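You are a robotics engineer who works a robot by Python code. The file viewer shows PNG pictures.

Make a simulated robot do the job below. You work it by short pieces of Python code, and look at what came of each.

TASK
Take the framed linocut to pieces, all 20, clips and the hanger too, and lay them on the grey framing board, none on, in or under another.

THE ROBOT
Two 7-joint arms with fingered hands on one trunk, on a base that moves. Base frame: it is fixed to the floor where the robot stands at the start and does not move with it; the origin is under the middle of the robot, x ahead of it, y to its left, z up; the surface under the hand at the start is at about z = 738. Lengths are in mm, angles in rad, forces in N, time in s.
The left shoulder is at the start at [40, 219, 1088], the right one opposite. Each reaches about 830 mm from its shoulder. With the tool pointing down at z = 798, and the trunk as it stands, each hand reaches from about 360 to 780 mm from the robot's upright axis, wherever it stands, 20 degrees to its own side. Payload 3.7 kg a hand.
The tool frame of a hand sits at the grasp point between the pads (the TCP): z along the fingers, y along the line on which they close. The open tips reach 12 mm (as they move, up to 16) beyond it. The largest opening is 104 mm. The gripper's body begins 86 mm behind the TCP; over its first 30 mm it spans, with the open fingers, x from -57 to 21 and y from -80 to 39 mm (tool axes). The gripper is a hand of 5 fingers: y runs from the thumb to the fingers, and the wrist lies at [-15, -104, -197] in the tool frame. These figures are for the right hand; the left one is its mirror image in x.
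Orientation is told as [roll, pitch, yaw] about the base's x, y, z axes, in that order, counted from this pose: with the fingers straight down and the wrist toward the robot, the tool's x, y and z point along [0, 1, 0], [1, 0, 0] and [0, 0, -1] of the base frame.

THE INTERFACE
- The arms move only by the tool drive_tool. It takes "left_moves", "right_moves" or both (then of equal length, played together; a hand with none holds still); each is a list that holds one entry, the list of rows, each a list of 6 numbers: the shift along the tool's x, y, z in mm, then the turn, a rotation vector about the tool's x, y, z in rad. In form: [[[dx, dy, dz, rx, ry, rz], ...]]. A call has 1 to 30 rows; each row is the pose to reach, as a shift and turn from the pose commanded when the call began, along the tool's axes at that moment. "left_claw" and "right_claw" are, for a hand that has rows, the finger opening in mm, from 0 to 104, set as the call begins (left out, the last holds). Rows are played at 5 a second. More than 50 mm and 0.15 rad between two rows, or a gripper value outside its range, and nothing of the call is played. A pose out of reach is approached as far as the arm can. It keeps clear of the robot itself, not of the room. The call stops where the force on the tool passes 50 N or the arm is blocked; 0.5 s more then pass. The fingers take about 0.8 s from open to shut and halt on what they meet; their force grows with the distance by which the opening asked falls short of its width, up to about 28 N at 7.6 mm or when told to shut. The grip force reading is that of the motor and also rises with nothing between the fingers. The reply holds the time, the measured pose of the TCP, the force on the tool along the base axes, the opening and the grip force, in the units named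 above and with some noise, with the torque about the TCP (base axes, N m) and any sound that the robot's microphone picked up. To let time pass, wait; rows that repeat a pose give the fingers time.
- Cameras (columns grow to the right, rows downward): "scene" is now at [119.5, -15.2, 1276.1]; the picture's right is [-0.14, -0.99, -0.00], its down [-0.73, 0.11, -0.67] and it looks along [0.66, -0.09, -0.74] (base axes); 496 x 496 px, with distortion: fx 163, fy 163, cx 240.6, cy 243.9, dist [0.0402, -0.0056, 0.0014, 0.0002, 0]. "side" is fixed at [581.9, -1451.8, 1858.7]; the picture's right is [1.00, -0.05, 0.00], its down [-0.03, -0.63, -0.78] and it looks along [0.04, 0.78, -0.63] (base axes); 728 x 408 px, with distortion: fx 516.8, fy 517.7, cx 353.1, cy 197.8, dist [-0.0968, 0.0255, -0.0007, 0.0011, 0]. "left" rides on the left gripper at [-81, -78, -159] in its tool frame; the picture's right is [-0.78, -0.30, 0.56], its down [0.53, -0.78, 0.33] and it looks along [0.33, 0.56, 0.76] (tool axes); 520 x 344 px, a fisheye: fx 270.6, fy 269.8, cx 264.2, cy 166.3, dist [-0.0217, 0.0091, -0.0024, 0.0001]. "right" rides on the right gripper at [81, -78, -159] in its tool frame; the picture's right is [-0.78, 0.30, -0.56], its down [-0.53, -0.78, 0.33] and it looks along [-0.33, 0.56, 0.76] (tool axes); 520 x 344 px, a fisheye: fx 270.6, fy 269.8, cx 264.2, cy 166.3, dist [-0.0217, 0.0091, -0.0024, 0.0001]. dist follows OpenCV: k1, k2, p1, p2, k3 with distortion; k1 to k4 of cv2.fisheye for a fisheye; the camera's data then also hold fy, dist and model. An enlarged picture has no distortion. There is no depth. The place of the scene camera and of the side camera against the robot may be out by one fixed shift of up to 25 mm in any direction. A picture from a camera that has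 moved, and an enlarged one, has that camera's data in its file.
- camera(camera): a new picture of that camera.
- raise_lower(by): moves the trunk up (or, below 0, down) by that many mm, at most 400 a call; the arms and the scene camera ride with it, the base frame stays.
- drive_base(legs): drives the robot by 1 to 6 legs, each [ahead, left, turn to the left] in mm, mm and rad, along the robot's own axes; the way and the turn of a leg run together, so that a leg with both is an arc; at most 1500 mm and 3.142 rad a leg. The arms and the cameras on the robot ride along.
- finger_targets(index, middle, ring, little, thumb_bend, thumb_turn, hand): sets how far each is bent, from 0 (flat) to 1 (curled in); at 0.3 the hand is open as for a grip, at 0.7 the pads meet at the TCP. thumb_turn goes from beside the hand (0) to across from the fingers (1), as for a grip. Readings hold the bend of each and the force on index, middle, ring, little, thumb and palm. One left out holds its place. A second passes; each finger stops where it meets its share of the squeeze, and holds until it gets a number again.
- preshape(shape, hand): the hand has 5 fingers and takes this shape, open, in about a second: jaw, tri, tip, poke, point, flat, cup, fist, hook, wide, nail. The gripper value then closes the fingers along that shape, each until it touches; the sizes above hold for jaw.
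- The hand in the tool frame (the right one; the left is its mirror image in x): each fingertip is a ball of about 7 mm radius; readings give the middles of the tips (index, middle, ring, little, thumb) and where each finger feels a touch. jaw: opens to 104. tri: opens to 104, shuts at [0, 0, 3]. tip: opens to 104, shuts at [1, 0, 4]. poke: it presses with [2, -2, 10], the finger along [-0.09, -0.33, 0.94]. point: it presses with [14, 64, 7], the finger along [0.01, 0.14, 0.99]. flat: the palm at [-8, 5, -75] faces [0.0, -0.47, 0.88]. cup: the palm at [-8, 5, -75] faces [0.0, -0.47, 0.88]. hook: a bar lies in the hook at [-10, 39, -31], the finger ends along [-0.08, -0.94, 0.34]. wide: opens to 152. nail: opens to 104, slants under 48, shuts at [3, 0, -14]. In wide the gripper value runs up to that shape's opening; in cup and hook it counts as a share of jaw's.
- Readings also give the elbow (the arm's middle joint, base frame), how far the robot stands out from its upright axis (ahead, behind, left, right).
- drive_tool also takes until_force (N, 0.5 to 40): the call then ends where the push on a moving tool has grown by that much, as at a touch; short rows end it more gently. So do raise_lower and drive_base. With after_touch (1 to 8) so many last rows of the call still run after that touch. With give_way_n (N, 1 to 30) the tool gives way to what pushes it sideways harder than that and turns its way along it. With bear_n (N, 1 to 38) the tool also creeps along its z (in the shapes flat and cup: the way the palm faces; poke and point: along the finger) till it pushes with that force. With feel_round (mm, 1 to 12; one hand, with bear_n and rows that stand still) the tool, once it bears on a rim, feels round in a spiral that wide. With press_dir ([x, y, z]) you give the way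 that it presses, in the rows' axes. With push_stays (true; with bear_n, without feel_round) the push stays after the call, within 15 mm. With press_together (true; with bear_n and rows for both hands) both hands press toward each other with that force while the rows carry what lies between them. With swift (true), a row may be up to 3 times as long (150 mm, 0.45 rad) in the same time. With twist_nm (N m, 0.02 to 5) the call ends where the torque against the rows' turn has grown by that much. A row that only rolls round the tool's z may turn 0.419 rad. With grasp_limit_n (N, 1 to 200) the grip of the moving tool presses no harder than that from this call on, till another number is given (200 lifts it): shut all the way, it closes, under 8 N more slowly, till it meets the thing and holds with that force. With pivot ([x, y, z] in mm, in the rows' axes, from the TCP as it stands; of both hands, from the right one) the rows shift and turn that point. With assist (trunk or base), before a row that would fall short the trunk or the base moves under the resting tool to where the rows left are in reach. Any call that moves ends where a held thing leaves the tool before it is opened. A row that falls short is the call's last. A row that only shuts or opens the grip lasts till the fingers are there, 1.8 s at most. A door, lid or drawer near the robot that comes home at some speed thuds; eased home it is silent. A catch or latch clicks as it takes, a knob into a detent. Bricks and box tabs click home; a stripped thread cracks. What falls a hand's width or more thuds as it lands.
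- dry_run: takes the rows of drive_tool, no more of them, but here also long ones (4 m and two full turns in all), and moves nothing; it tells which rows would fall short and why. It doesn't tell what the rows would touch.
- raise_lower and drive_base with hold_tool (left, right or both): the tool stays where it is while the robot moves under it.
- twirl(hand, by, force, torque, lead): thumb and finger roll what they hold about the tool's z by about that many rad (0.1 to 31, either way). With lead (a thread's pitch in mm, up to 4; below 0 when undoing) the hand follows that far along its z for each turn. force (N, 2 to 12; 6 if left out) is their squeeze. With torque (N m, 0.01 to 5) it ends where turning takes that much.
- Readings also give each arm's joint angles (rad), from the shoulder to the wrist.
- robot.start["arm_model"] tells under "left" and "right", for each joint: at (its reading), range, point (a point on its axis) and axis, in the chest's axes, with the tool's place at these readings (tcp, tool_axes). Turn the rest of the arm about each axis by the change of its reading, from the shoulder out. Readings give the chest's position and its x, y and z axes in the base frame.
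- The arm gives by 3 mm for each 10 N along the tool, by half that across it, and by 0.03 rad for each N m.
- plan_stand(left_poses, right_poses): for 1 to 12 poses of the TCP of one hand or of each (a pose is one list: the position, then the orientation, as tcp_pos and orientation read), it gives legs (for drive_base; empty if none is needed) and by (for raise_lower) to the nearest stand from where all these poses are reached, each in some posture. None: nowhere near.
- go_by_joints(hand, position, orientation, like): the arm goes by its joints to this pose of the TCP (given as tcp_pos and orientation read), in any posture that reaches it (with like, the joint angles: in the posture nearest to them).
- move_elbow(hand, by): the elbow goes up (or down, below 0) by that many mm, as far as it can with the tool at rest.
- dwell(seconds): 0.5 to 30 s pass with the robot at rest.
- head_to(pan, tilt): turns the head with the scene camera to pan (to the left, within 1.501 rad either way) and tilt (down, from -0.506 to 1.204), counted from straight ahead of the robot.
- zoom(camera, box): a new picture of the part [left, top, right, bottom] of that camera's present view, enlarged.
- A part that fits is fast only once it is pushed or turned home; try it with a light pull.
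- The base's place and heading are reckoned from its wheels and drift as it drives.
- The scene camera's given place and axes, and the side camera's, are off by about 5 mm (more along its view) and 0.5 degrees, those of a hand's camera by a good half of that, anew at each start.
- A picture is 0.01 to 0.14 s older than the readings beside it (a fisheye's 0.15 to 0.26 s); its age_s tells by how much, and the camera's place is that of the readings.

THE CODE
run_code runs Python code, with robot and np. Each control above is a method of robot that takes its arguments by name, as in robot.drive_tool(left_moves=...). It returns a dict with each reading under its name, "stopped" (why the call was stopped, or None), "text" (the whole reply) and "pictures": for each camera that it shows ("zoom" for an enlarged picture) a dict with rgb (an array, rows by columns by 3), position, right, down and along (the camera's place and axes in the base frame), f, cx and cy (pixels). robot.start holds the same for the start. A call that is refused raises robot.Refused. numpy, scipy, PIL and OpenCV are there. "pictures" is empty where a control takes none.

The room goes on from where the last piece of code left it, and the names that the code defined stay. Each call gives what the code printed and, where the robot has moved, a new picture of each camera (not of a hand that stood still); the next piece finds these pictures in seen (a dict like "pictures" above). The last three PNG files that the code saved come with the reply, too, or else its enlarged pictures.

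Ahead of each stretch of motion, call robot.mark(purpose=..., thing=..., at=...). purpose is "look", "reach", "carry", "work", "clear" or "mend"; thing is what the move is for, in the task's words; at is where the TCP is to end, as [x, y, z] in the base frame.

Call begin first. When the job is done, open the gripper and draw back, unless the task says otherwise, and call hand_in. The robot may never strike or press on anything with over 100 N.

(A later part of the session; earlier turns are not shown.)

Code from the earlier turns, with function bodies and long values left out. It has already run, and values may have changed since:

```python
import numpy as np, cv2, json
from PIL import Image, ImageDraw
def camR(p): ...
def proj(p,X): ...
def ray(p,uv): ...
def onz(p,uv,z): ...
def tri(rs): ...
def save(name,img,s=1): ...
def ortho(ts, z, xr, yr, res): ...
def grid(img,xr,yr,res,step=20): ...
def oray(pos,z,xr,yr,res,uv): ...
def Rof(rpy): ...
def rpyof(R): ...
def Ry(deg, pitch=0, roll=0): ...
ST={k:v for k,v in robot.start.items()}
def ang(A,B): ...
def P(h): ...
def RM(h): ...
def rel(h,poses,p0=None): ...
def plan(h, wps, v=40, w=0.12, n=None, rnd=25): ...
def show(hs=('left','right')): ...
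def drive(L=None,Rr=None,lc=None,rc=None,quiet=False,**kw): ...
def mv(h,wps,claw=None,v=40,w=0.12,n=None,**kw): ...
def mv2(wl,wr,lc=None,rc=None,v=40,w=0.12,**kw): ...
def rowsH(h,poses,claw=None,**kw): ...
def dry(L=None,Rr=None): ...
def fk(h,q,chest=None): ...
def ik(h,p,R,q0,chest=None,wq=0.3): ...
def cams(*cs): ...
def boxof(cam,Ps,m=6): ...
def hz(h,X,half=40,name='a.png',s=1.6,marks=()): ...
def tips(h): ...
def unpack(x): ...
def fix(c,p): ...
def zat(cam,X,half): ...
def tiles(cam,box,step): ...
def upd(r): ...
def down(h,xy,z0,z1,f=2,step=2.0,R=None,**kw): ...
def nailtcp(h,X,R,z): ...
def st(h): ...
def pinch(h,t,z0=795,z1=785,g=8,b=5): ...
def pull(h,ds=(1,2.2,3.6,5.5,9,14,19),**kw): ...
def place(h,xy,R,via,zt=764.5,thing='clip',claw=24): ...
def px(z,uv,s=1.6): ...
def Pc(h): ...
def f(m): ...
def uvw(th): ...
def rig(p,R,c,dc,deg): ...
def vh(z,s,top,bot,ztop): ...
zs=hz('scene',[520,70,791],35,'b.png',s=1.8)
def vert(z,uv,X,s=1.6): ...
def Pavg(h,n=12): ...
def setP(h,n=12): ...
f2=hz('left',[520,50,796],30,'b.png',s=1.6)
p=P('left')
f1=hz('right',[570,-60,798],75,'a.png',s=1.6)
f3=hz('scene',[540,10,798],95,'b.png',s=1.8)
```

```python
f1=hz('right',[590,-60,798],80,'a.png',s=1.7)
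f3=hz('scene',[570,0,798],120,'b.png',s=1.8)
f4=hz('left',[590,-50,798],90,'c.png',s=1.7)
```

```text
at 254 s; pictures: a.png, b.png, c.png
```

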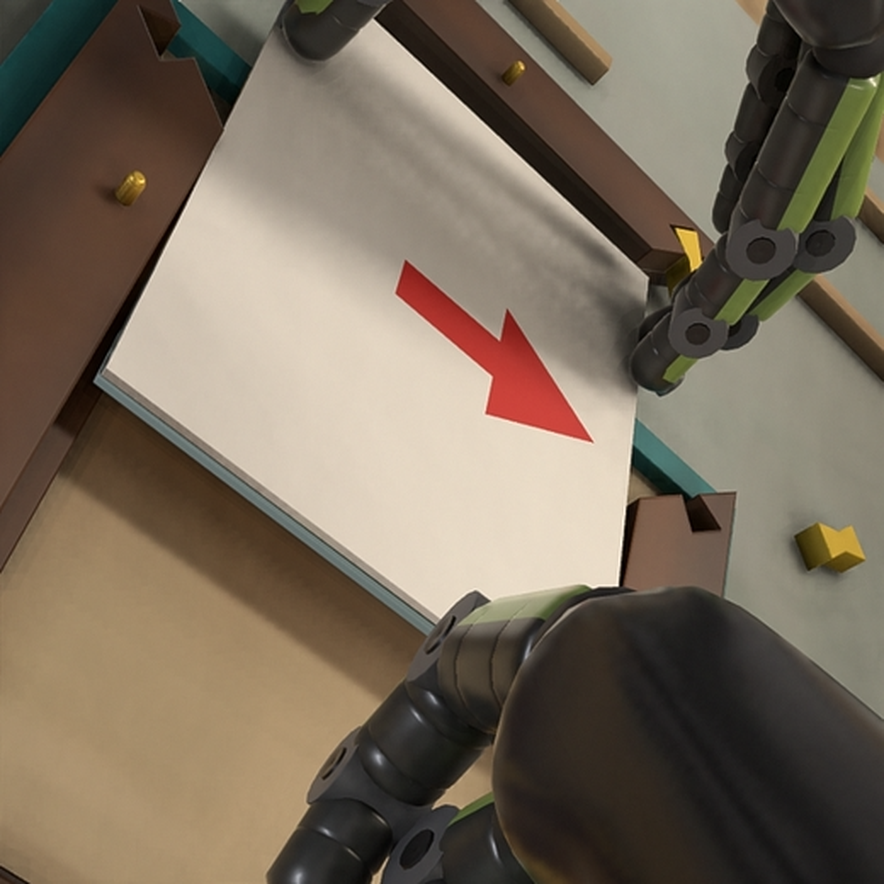

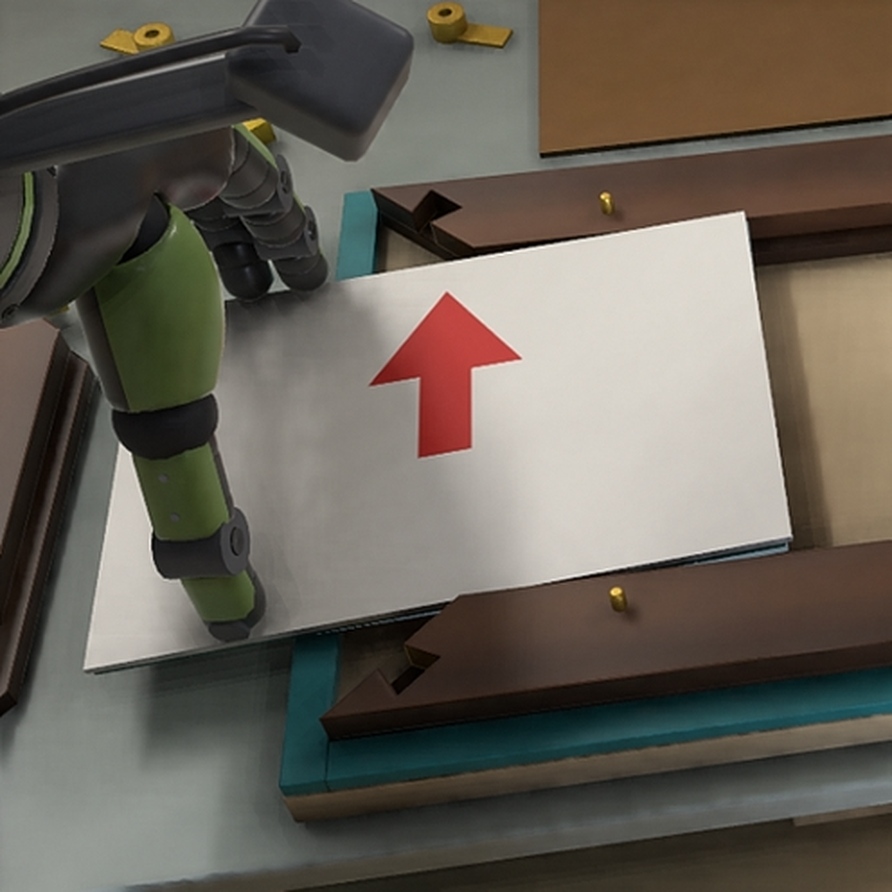

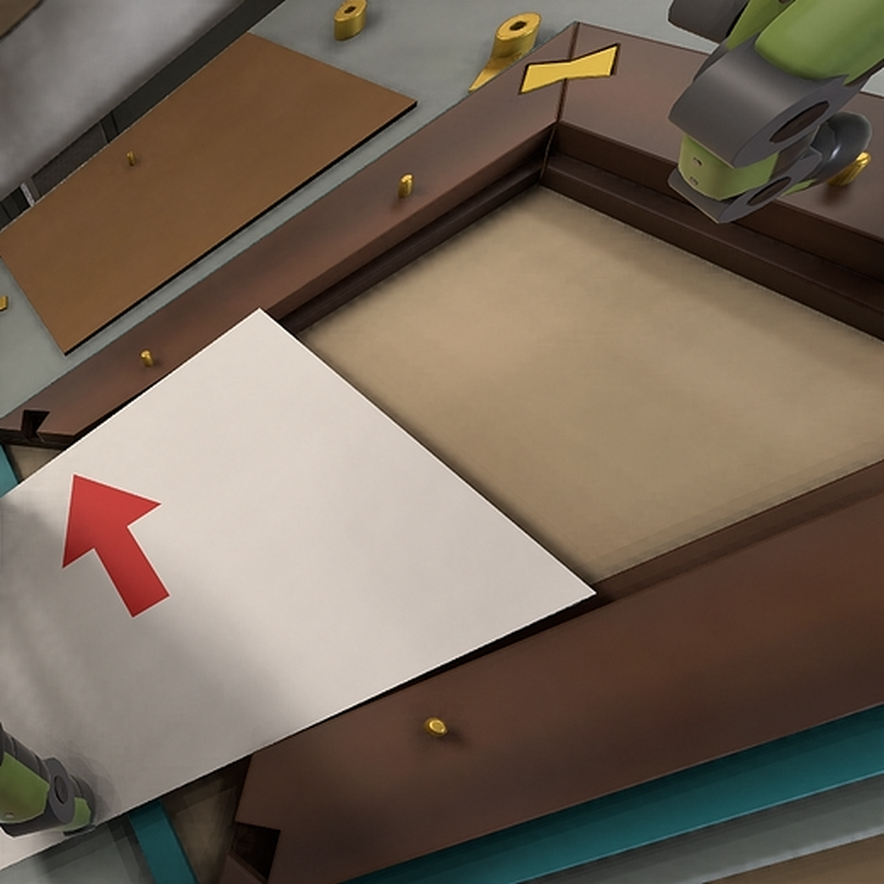

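```python
robot.mark(purpose='mend',thing='white top sheet',at=[584.5,51,797])
RW4=Ry(1.3,roll=-5.5,pitch=-4.1)
p=P('left')
r=rowsH('left',[(p+[0,0,1.5],None),(p+[0,0,3],None),(p+[0,0,3],Ry(1.3,roll=-5.5,pitch=-2)),([584.5,51,799],RW4),([584.5,51,797],RW4),([584.5,51,797],RW4)],claw=143)
print(ST['left_fingertips']); print(tips('left').round(1))
f1=hz('right',[590,-60,798],80,'a.png',s=1.7)
f3=hz('scene',[570,0,798],120,'b.png',s=1.8)
f4=hz('left',[590,-50,798],90,'c.png',s=1.7)
```

```text
t 255.9 stopped None ["left joints allow a turn about the tool's z of: [3.84, -1.92]"]
  left p [585.8  49.2 796.3] rpy° [-4.9 -4.   1.3] F [-0.4, -1.4, 0.7] open 142.3 grip 0.1 ff [0.0, 0.0, 0.0, 0.0, 0.0, 0.0]
[[-7.0, 77.5, -10.5], [11.4, 77.5, -9.1], [26.5, 79.7, -12.7], [43.9, 72.0, -31.8], [0.1, -79.5, -10.5]]
[[662.5  44.8 812.7]
 [662.3  63.  809.7]
 [664.   78.4 812.2]
 [654.7  97.2 829.2]
 [505.8  48.4 801.2]]
at 256 s; pictures: scene, left, side, a.png, b.png, c.png
```

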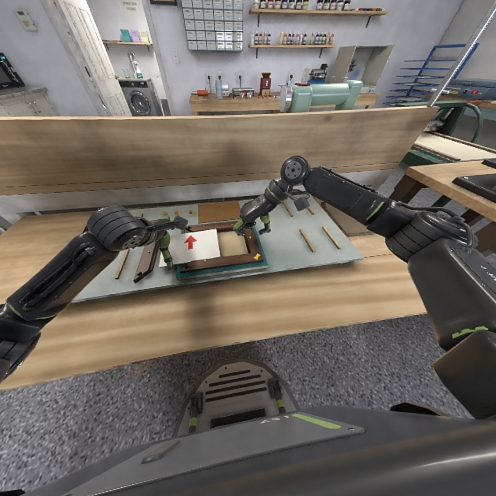

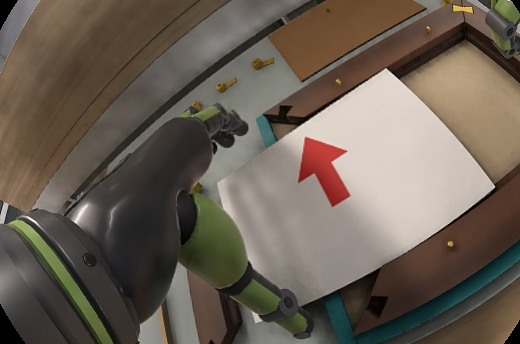

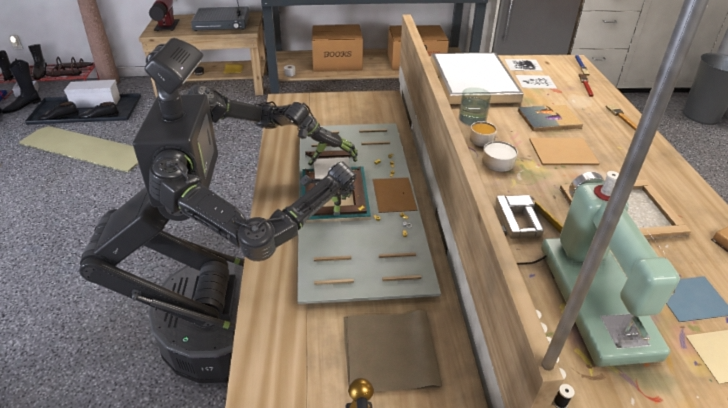

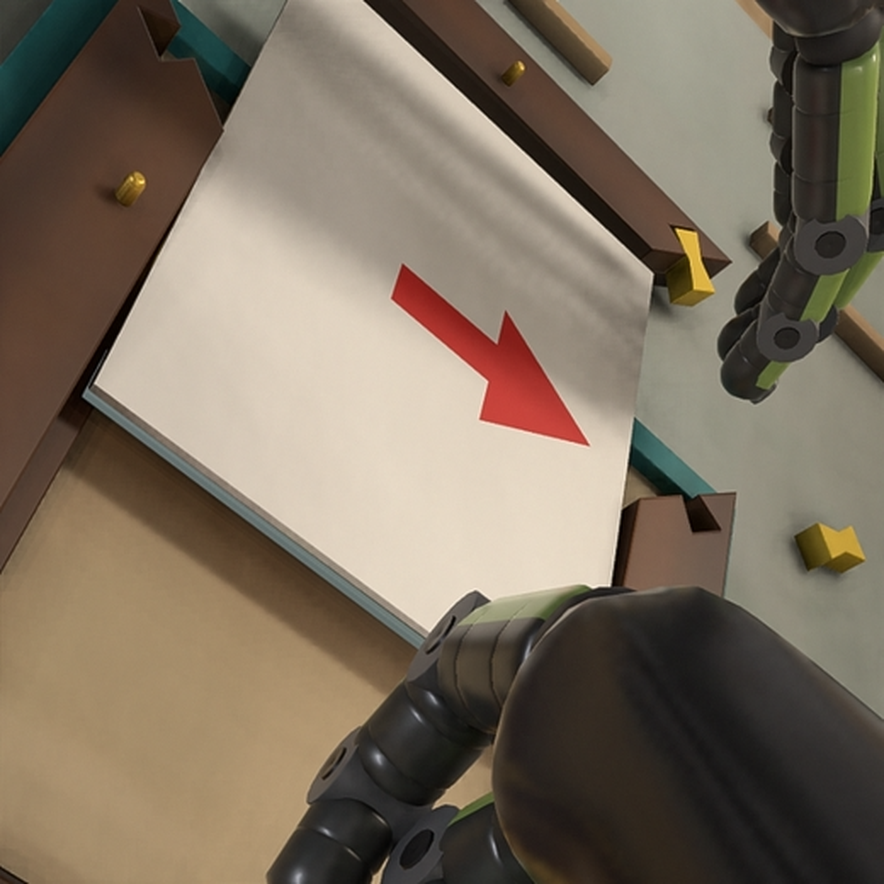

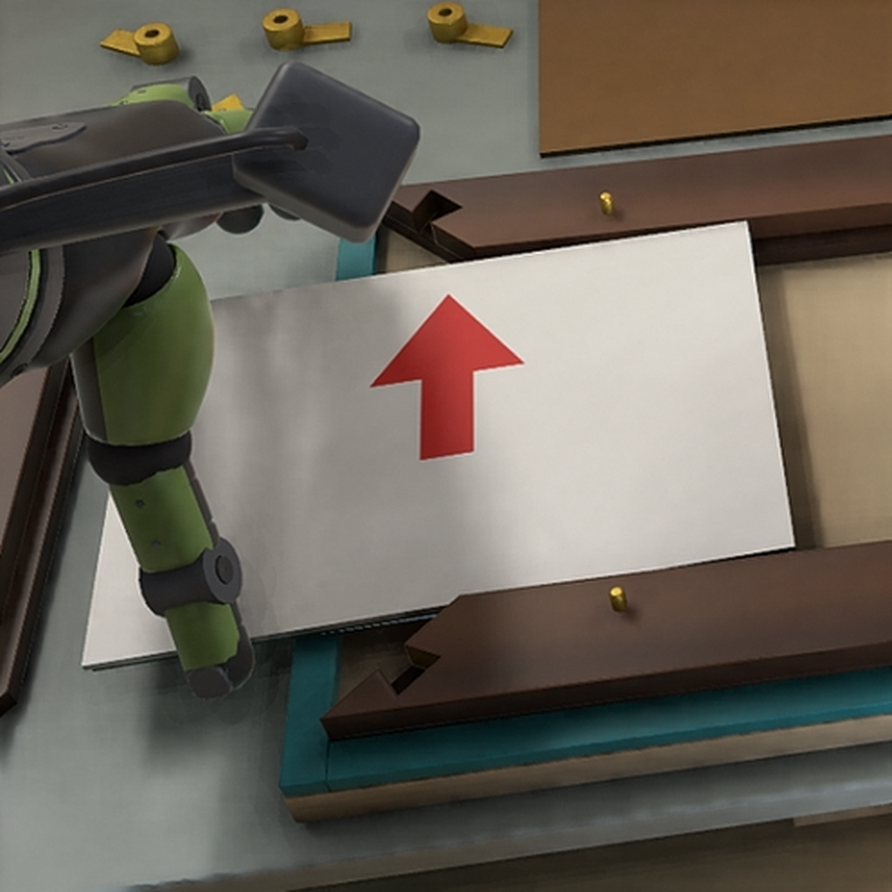

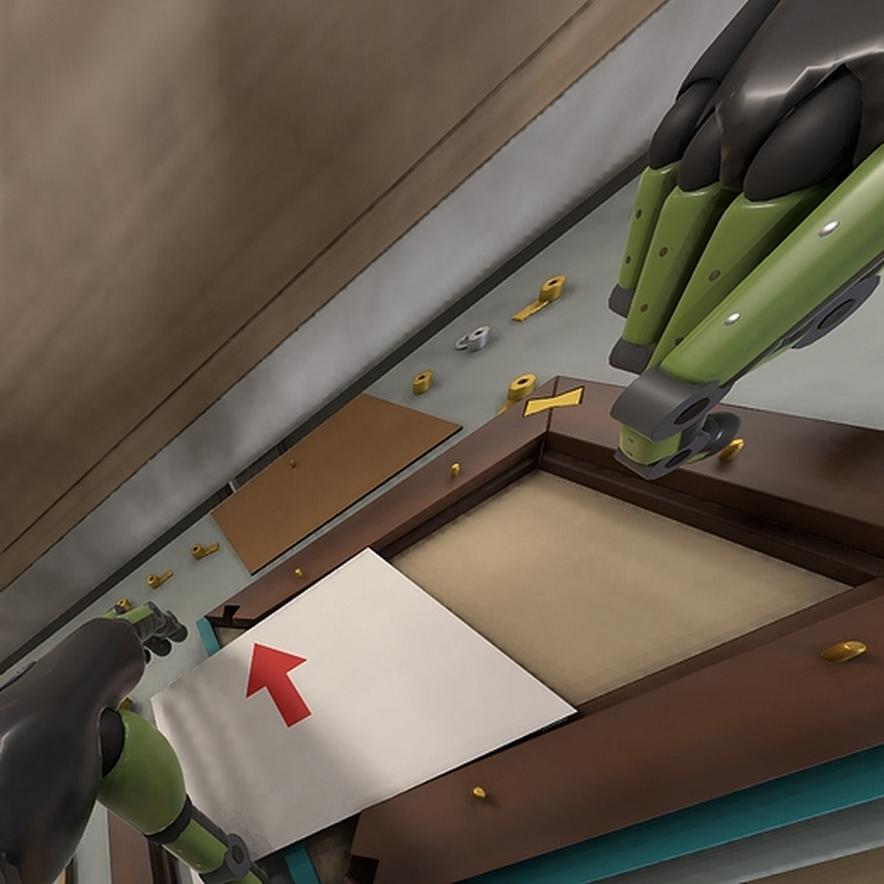

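```python
nr=tri([ray(f1,px(f1,(93,384),1.7)),ray(f3,px(f3,(794,547),1.8)),ray(f4,px(f4,(577,711),1.7))]); print('near right',nr)
fr=tri([ray(f3,px(f3,(748,222),1.8)),ray(f4,px(f4,(370,548),1.7))]); print('far right',fr)
print('near left',onz(f3,px(f3,(81,665),1.8),792.7),'far left',onz(f1,px(f1,(654,273),1.7),792.7))
g0=hz('left',[645,-88,797],25,'a.png',s=1.4)
g1=hz('left',[642,88,793],25,'b.png',s=1.4)
g2=hz('scene',[520,70,793],40,'c.png',s=1.6)
```

```text
near right (array([525.81, -91.89, 796.84]), [1.1416537290154964, 0.819219846547944, 1.316306549088184])
far right (array([648.66, -84.29, 799.92]), [0.0317436786735639, 0.0317436786736938])
near left [515.95  86.77 792.7 ] far left [640.54  92.77 792.7 ]
at 256 s; pictures: a.png, b.png, c.png
```

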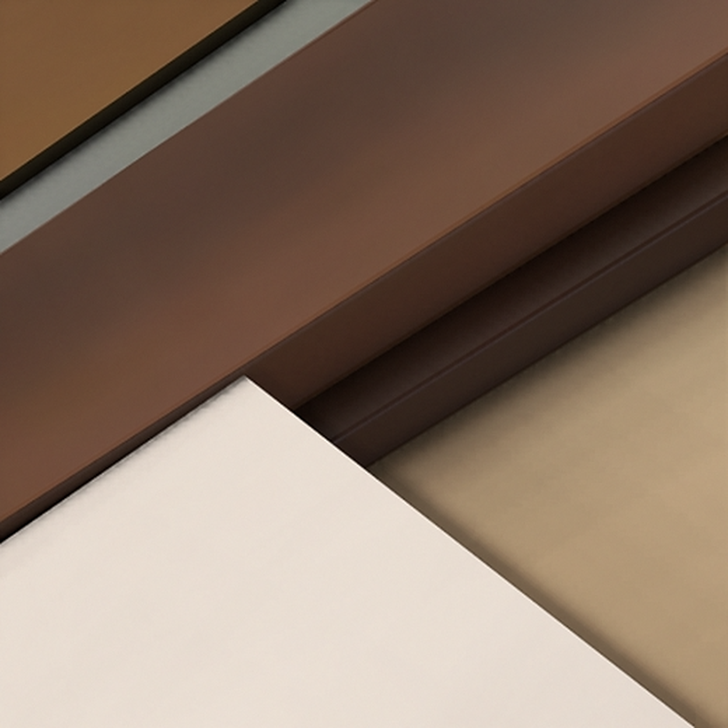

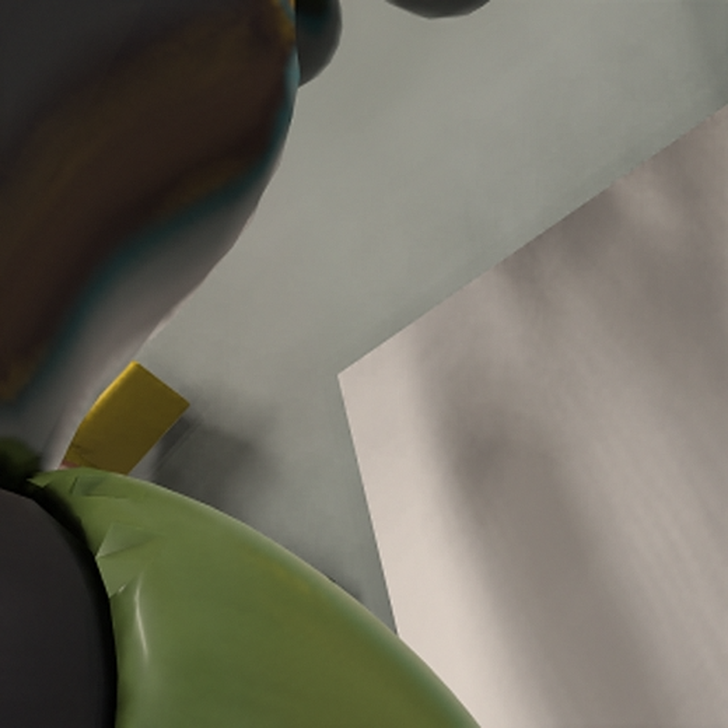

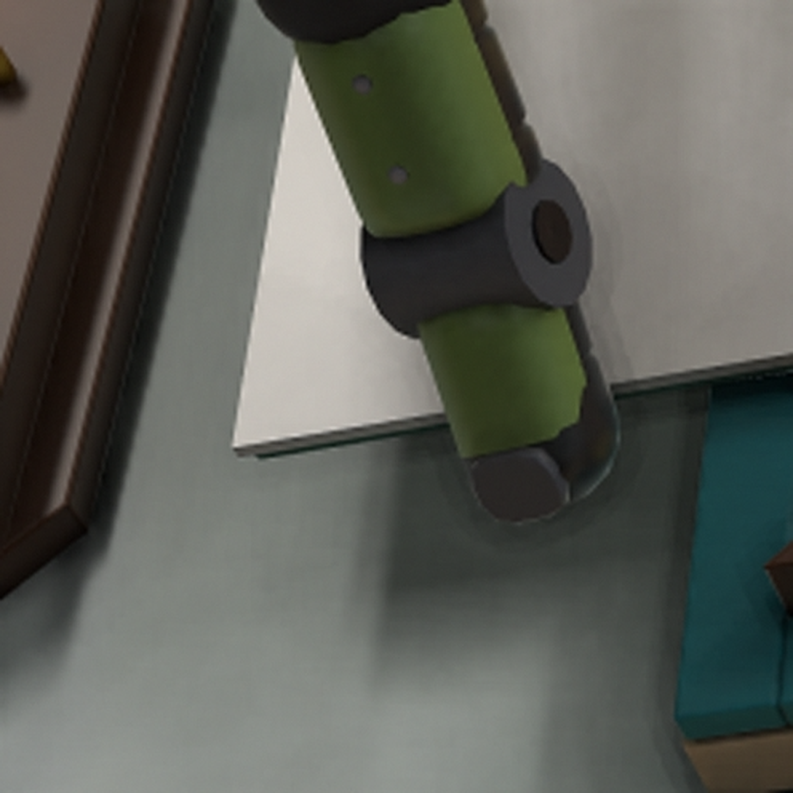

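```python
robot.mark(purpose='mend',thing='white top sheet',at=[582.5,51,784])
def touches(h):
    for i,t in enumerate(ST.get(h+'_touch') or []):
        if t is not None: print('   ',i,'off',(RM(h)@(np.array(t)-ST[h+'_fingertips'][i])).round(1),'at',(RM(h)@np.array(t)+P(h)).round(1),'N',ST[h+'_finger forces'][i])
ST['left_tcp_pos']=((Pc('left')+P('left')+np.array([584.5,51,797]))/3).tolist()
r=rowsH('left',[([583,51,793],None),([582.5,51,788],None),([582.5,51,784.5],None),([582.5,51,783.6],None)])
p=P('left')
r=rowsH('left',[(p,None)]*5,claw=116,grasp_limit_n=5); st('left'); touches('left')
robot.mark(purpose='carry',thing='white top sheet',at=[582.5,51,793])
p=P('left')
r=rowsH('left',[(p+[0,0,d],None) for d in (1.5,3.5,6,9,9)]); st('left'); touches('left')
f1=hz('right',[590,-60,798],80,'a.png',s=1.7)
f3=hz('scene',[570,0,798],120,'b.png',s=1.8)
```

```text
t 257.0 stopped None ["left joints allow a turn about the tool's z of: [3.84, -0.524]"]
  left p [582.7  52.2 784.4] rpy° [-4.9 -4.   1.3] F [0.9, -0.1, -0.3] open 142.3 grip 0.0 ff [0.0, 0.0, 0.0, 0.0, 0.0, 0.0]
t 258.6 stopped None ["left joints allow a turn about the tool's z of: [3.84, -0.524]"]
  left p [581.7  51.6 785. ] rpy° [-4.9 -4.1  1.3] F [0.7, 0.1, 2.5] open 122.6 grip 5.4 ff [5.4, 2.4, 1.0, 0.0, 7.7, 0.1]
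  tips [-5.9, 67.7, -3.2] [-0.4, -70.8, -3.9] z [793.55 783.82] touch [[-6.7, 63.6, -4.5], [11.0, 62.7, -1.6], [27.3, 63.2, -6.2], None, [-0.2, -63.5, -12.8]] mean [0.55, -0.05, 1.61]
    0 off [-4.2 -0.8  1.1] at [644.9  46.7 794.6] N 5.4
    1 off [-5.3 -0.5  0.1] at [643.9  64.1 790.2] N 2.4
    2 off [-6.1 -0.  -0. ] at [643.8  80.7 793.4] N 1.0
    4 off [6.6 1.1 9.4] at [517.4  51.1 793.2] N 7.7
t 260.0 stopped None ["left joints allow a turn about the tool's z of: [3.84, -0.524]"]
  left p [581.3  50.8 792.2] rpy° [-4.9 -4.   1.4] F [1.1, -0.6, -0.5] open 122.6 grip 5.2 ff [3.9, 2.1, 0.6, 0.0, 5.3, 0.0]
  tips [-5.8, 68.2, -2.0] [0.5, -71.7, -5.0] z [799.45 792.11] touch [[-5.9, 63.4, -1.1], [11.9, 63.8, -1.6], [27.2, 62.2, -5.7], None, [1.4, -64.1, -11.9]] mean None
    0 off [-4.7 -0.3 -1.2] at [644.6  46.5 798.2] N 3.9
    1 off [-3.2  1.2  0.3] at [644.6  64.3 797.2] N 2.1
    2 off [-5.6  0.6  0.5] at [642.4  79.9 799.9] N 0.6
    4 off [7.1 1.7 7.3] at [516.5  51.7 799.4] N 5.3
at 260 s; pictures: scene, left, side, a.png, b.png
```

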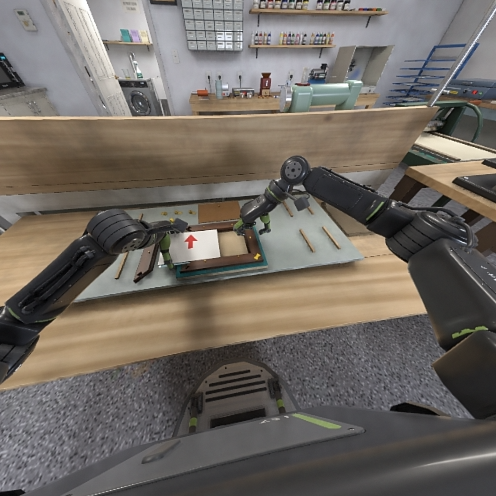

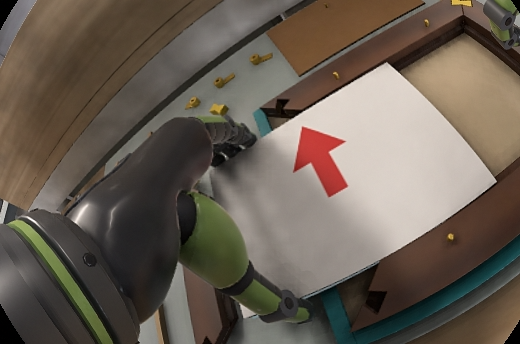

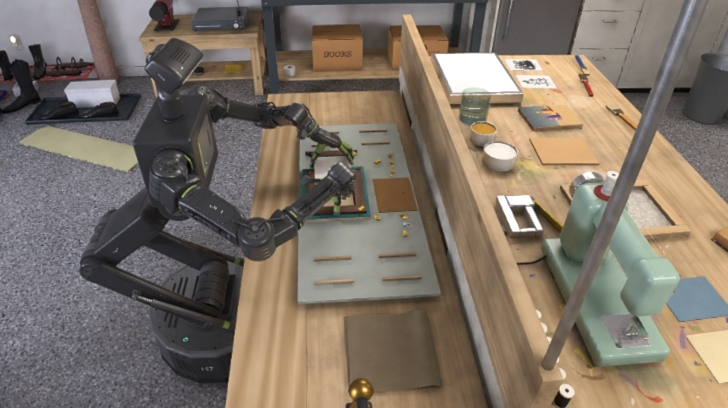

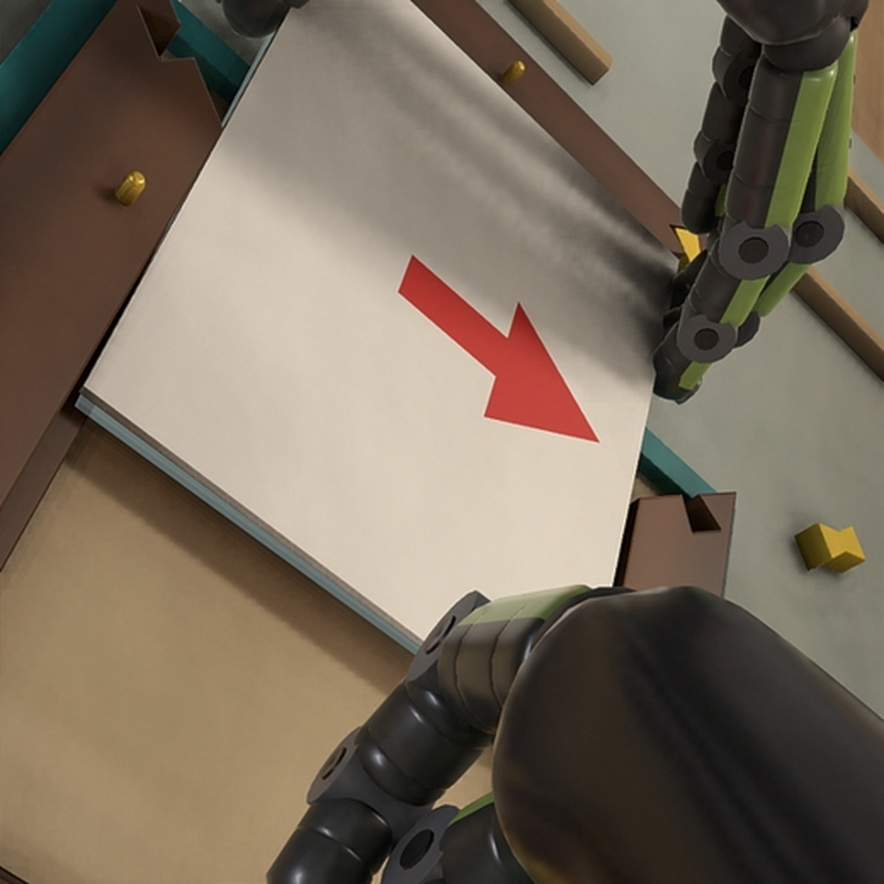

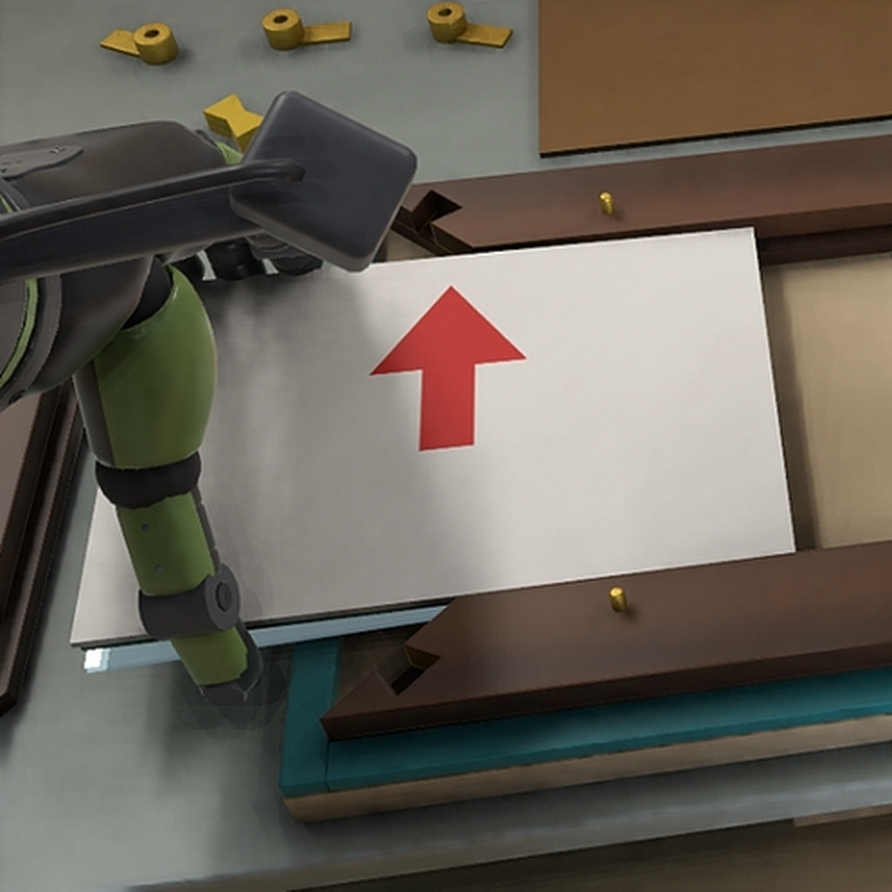

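```python
g2=hz('scene',[520,70,796],30,'a.png',s=1.8)
g1=hz('left',[520,10,796],35,'b.png',s=1.6)
g0=hz('right',[530,-88,796],20,'c.png',s=1.6)
print(ST['left_ft_torque'],ST['left_ft_force'])
```

```text
[0.0, 0.0, 0.12] [1.1, -0.6, -0.5]
at 260 s; pictures: a.png, b.png, c.png
```

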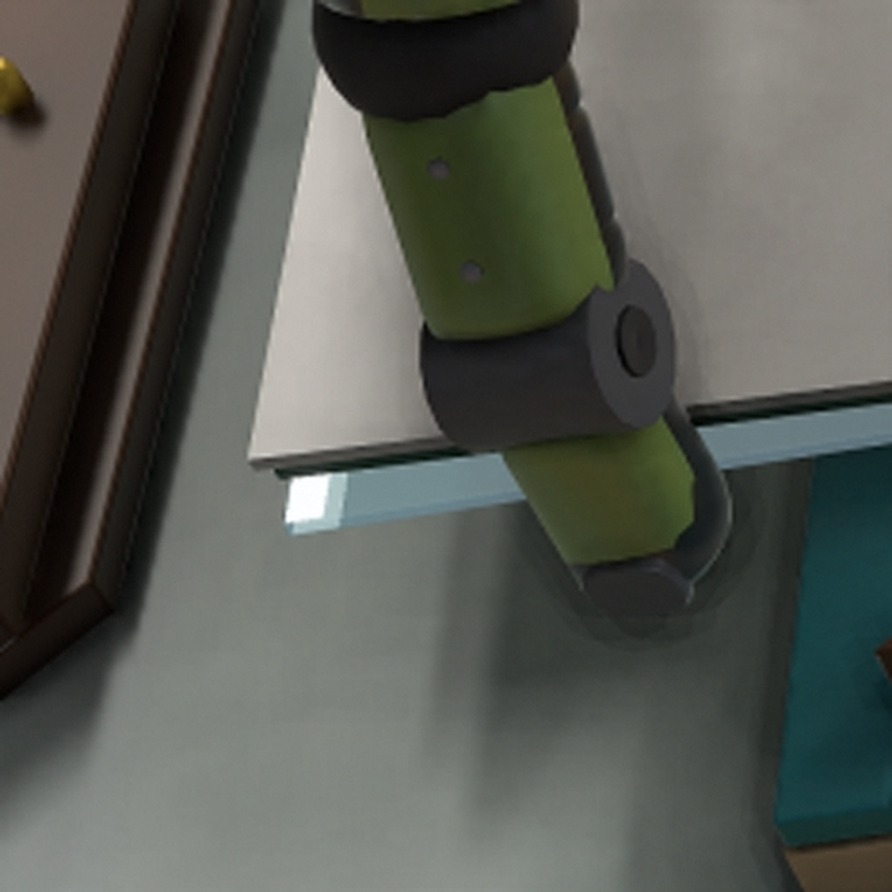

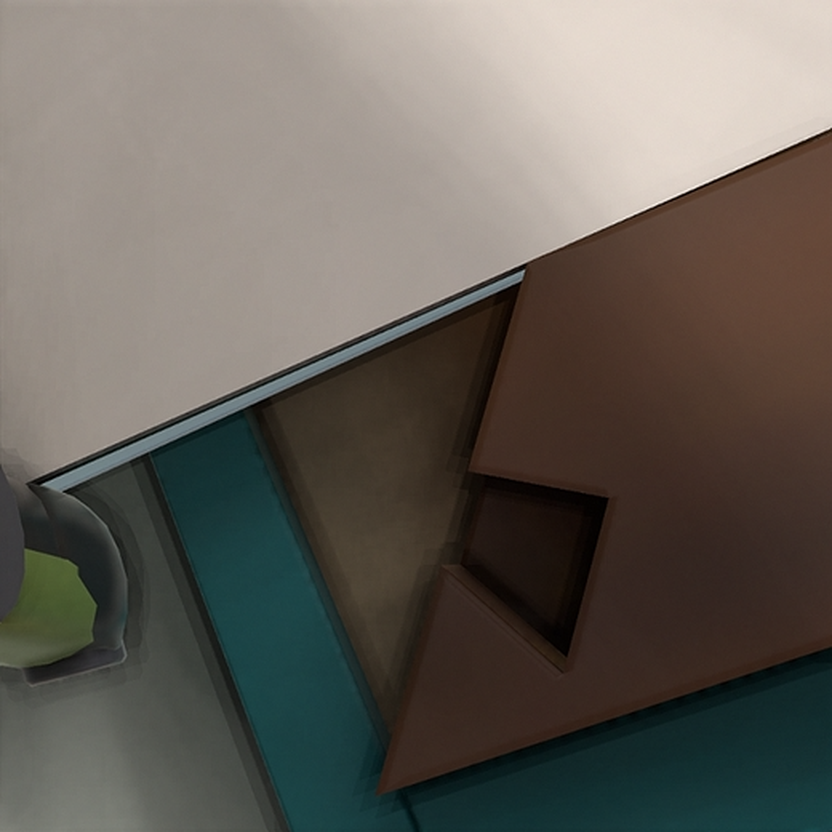

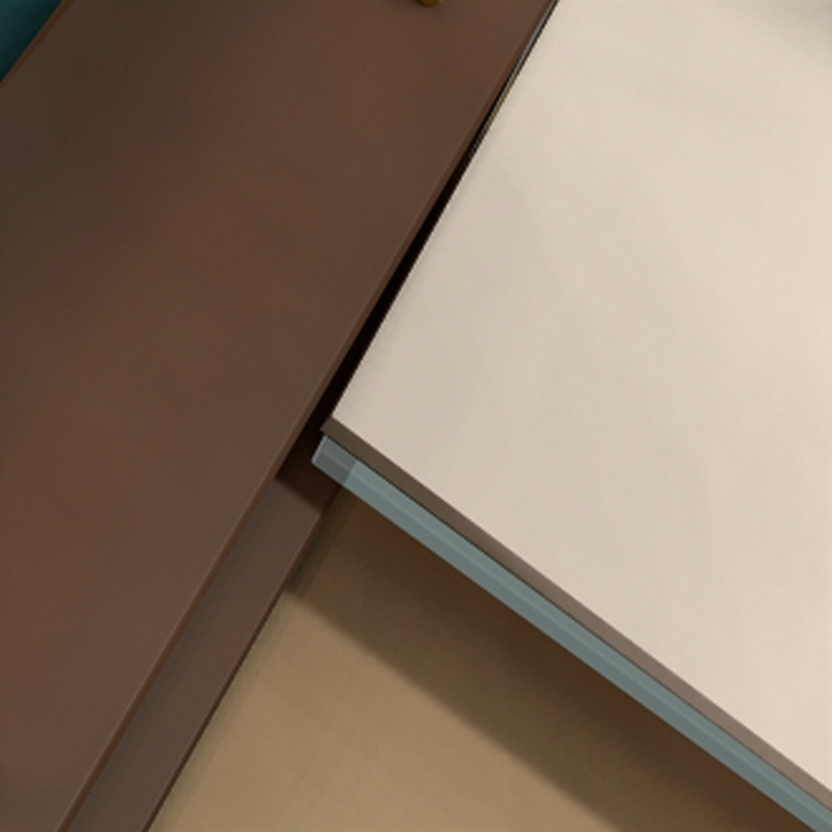

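```python
def ony(z,uv,y,s):
    o,d=ray(z,px(z,uv,s)); return (o+d*(y-o[1])/d[1]).round(1)
for nm,uv in (('white',(248,459)),('green',(272,471)),('pane top',(285,520)),('pane bot',(291,535))):
    print(nm,[onz(g2,px(g2,uv,1.8),zz).round(1) for zz in (787,792,797,802)])
o,d=ray(g1,px(g1,(300,368))); print('white edge',[onz(g1,px(g1,(300,362)),zz).round(1) for zz in (794,798)],'pane edge',[onz(g1,px(g1,(300,385)),zz).round(1) for zz in (788,792,796)])
s1=hz('side',[585,30,795],75,'a.png',s=1.5)
s2=hz('scene',[520,30,796],60,'b.png',s=1.8)
s3=hz('right',[645,20,798],45,'c.png',s=1.6)
```

```text
white [array([527.2,  93.5, 787. ]), array([523.3,  91. , 792. ]), array([519.5,  88.5, 797. ]), array([515.6,  86. , 802. ])]
green [array([525.4,  90.8, 787. ]), array([521.5,  88.3, 792. ]), array([517.7,  85.9, 797. ]), array([513.8,  83.4, 802. ])]
pane top [array([519.1,  88.4, 787. ]), array([515.3,  85.9, 792. ]), array([511.5,  83.5, 797. ]), array([507.7,  81.1, 802. ])]
pane bot [array([517.1,  87.5, 787. ]), array([513.4,  85. , 792. ]), array([509.6,  82.6, 797. ]), array([505.9,  80.2, 802. ])]
white edge [array([520.4,  15.7, 794. ]), array([519.8,  14.9, 798. ])] pane edge [array([519.4,  17.9, 788. ]), array([518.8,  17. , 792. ]), array([518.2,  16.2, 796. ])]
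at 260 s; pictures: a.png, b.png, c.png
```

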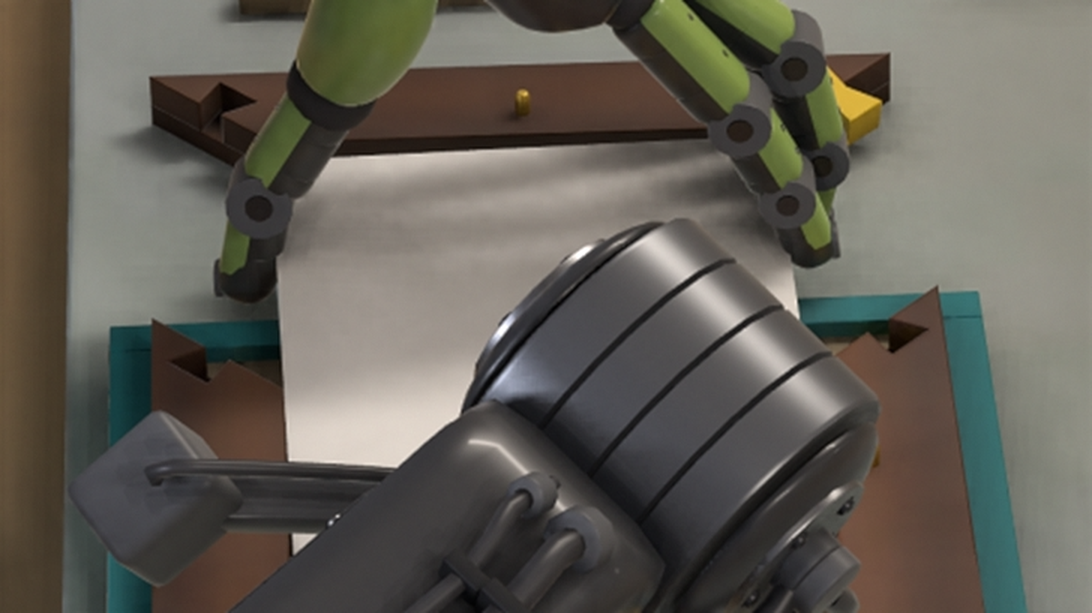

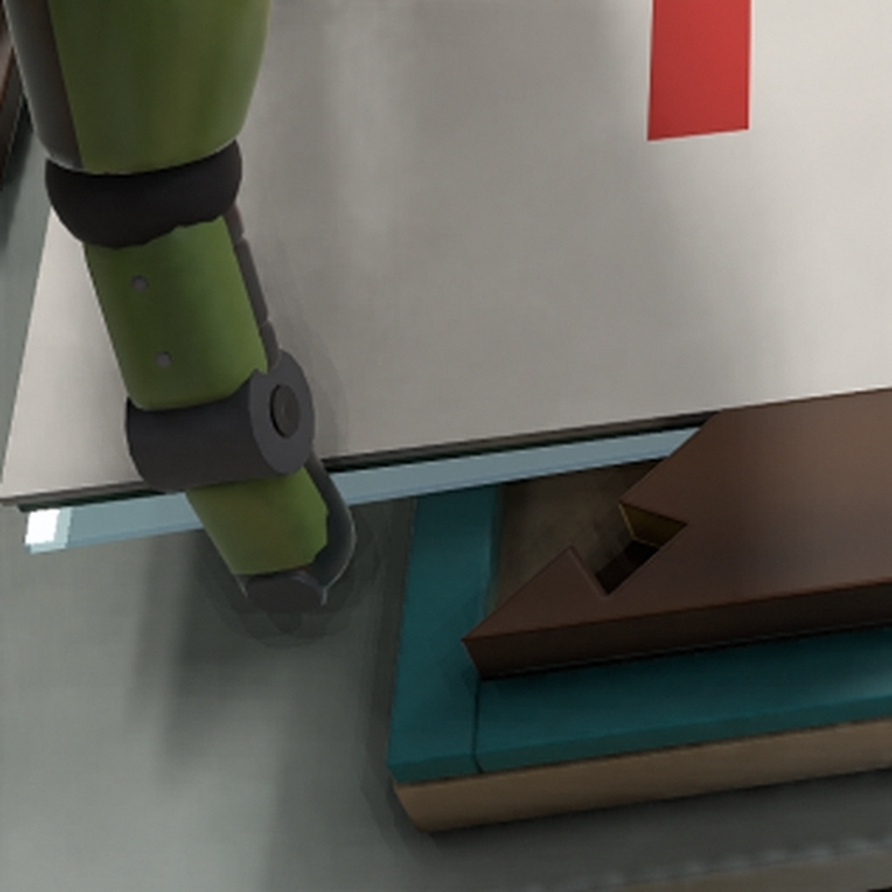

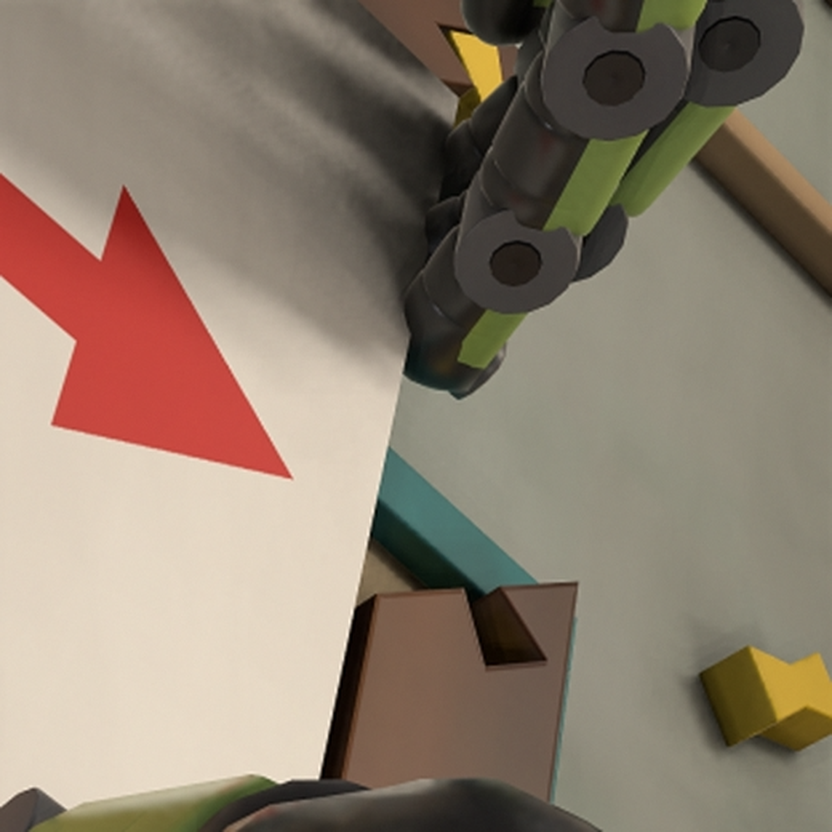

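```python
robot.mark(purpose='carry',thing='white top sheet',at=[583.5,51,800])
p=P('left')
r=rowsH('left',[(p+[1.5,0,0.5],None),(p+[1.8,0,2],Ry(1.3,roll=-6.5,pitch=-4.1)),(p+[1.8,0,4.5],Ry(1.3,roll=-7.5,pitch=-4.1)),(p+[1.8,0,7],Ry(1.3,roll=-8.5,pitch=-4.1)),(p+[1.8,0,7],Ry(1.3,roll=-8.5,pitch=-4.1))]); st('left'); touches('left'); print(ST['left_ft_torque'])
f1=hz('right',[590,-60,798],80,'a.png',s=1.7)
f3=hz('scene',[570,0,798],120,'b.png',s=1.8)
```

```text
t 261.2 stopped None ["left joints allow a turn about the tool's z of: [3.84, -1.92]"]
  left p [583.3  50.  800. ] rpy° [-7.8 -4.2  1.5] F [-0.8, 0.1, -0.2] open 122.7 grip 5.5 ff [2.8, 2.4, 1.0, 0.0, 6.5, 0.1]
  tips [-5.8, 68.2, -2.0] [0.5, -71.7, -5.0] z [807.73 799.64] touch [[-6.5, 62.9, 0.7], [10.8, 63.1, -1.1], [27.5, 63.0, -6.0], None, [1.2, -63.0, -11.6]] mean None
    0 off [-5.1 -1.2 -3. ] at [646.2  45.1 804.8] N 2.8
    1 off [-4.8 -0.1 -0.4] at [646.   62.5 804.2] N 2.4
    2 off [-6.2  0.5  1. ] at [645.2  79.7 806.8] N 1.0
    4 off [8.2 1.8 7.1] at [519.6  51.1 806.7] N 6.5
[0.02, 0.0, -0.03]
at 261 s; pictures: scene, left, side, a.png, b.png
```

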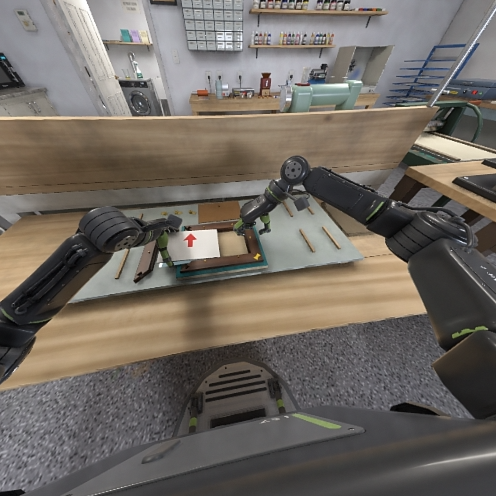

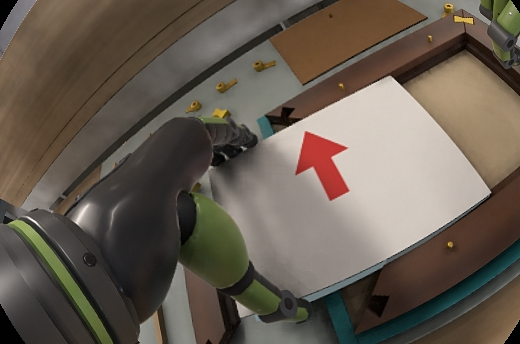

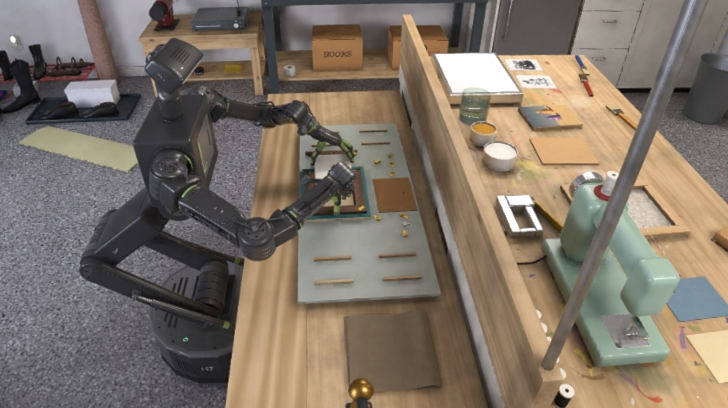

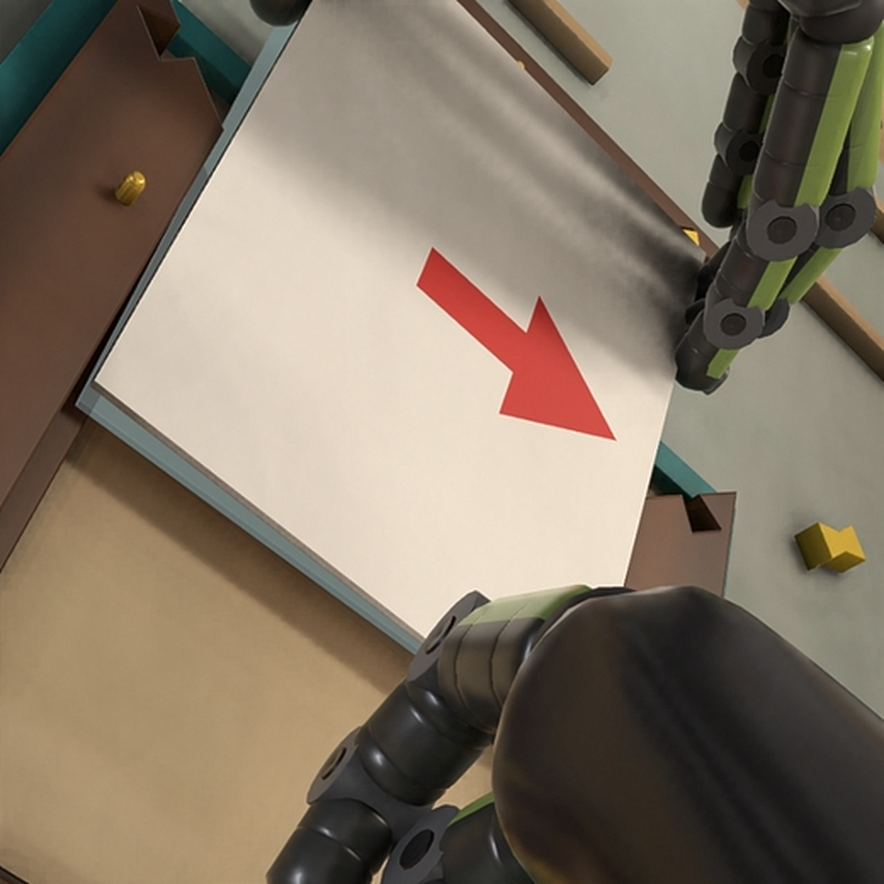

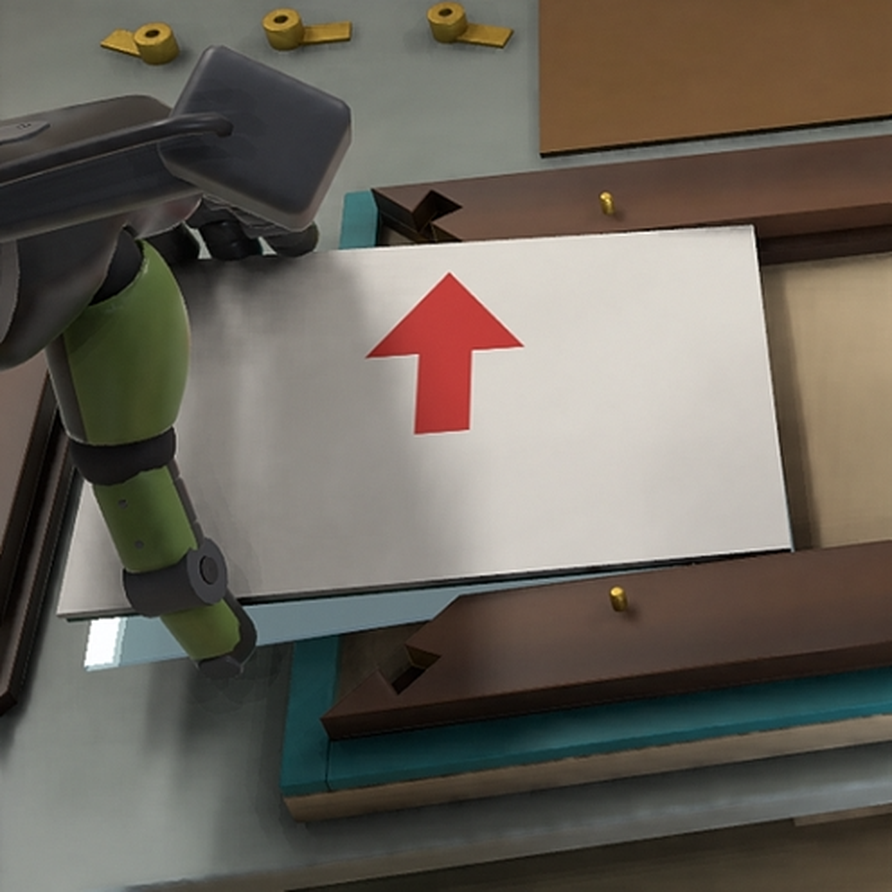

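```python
g2=hz('scene',[520,80,805],16,'a.png',s=1.8)
g3=hz('scene',[522,0,800],45,'b.png',s=1.8)
Image.fromarray(zs['rgb']).crop((100,200,260,300)).resize((960,600),Image.LANCZOS).save('c.png')
```

```text
at 261 s; pictures: a.png, b.png, c.png
```

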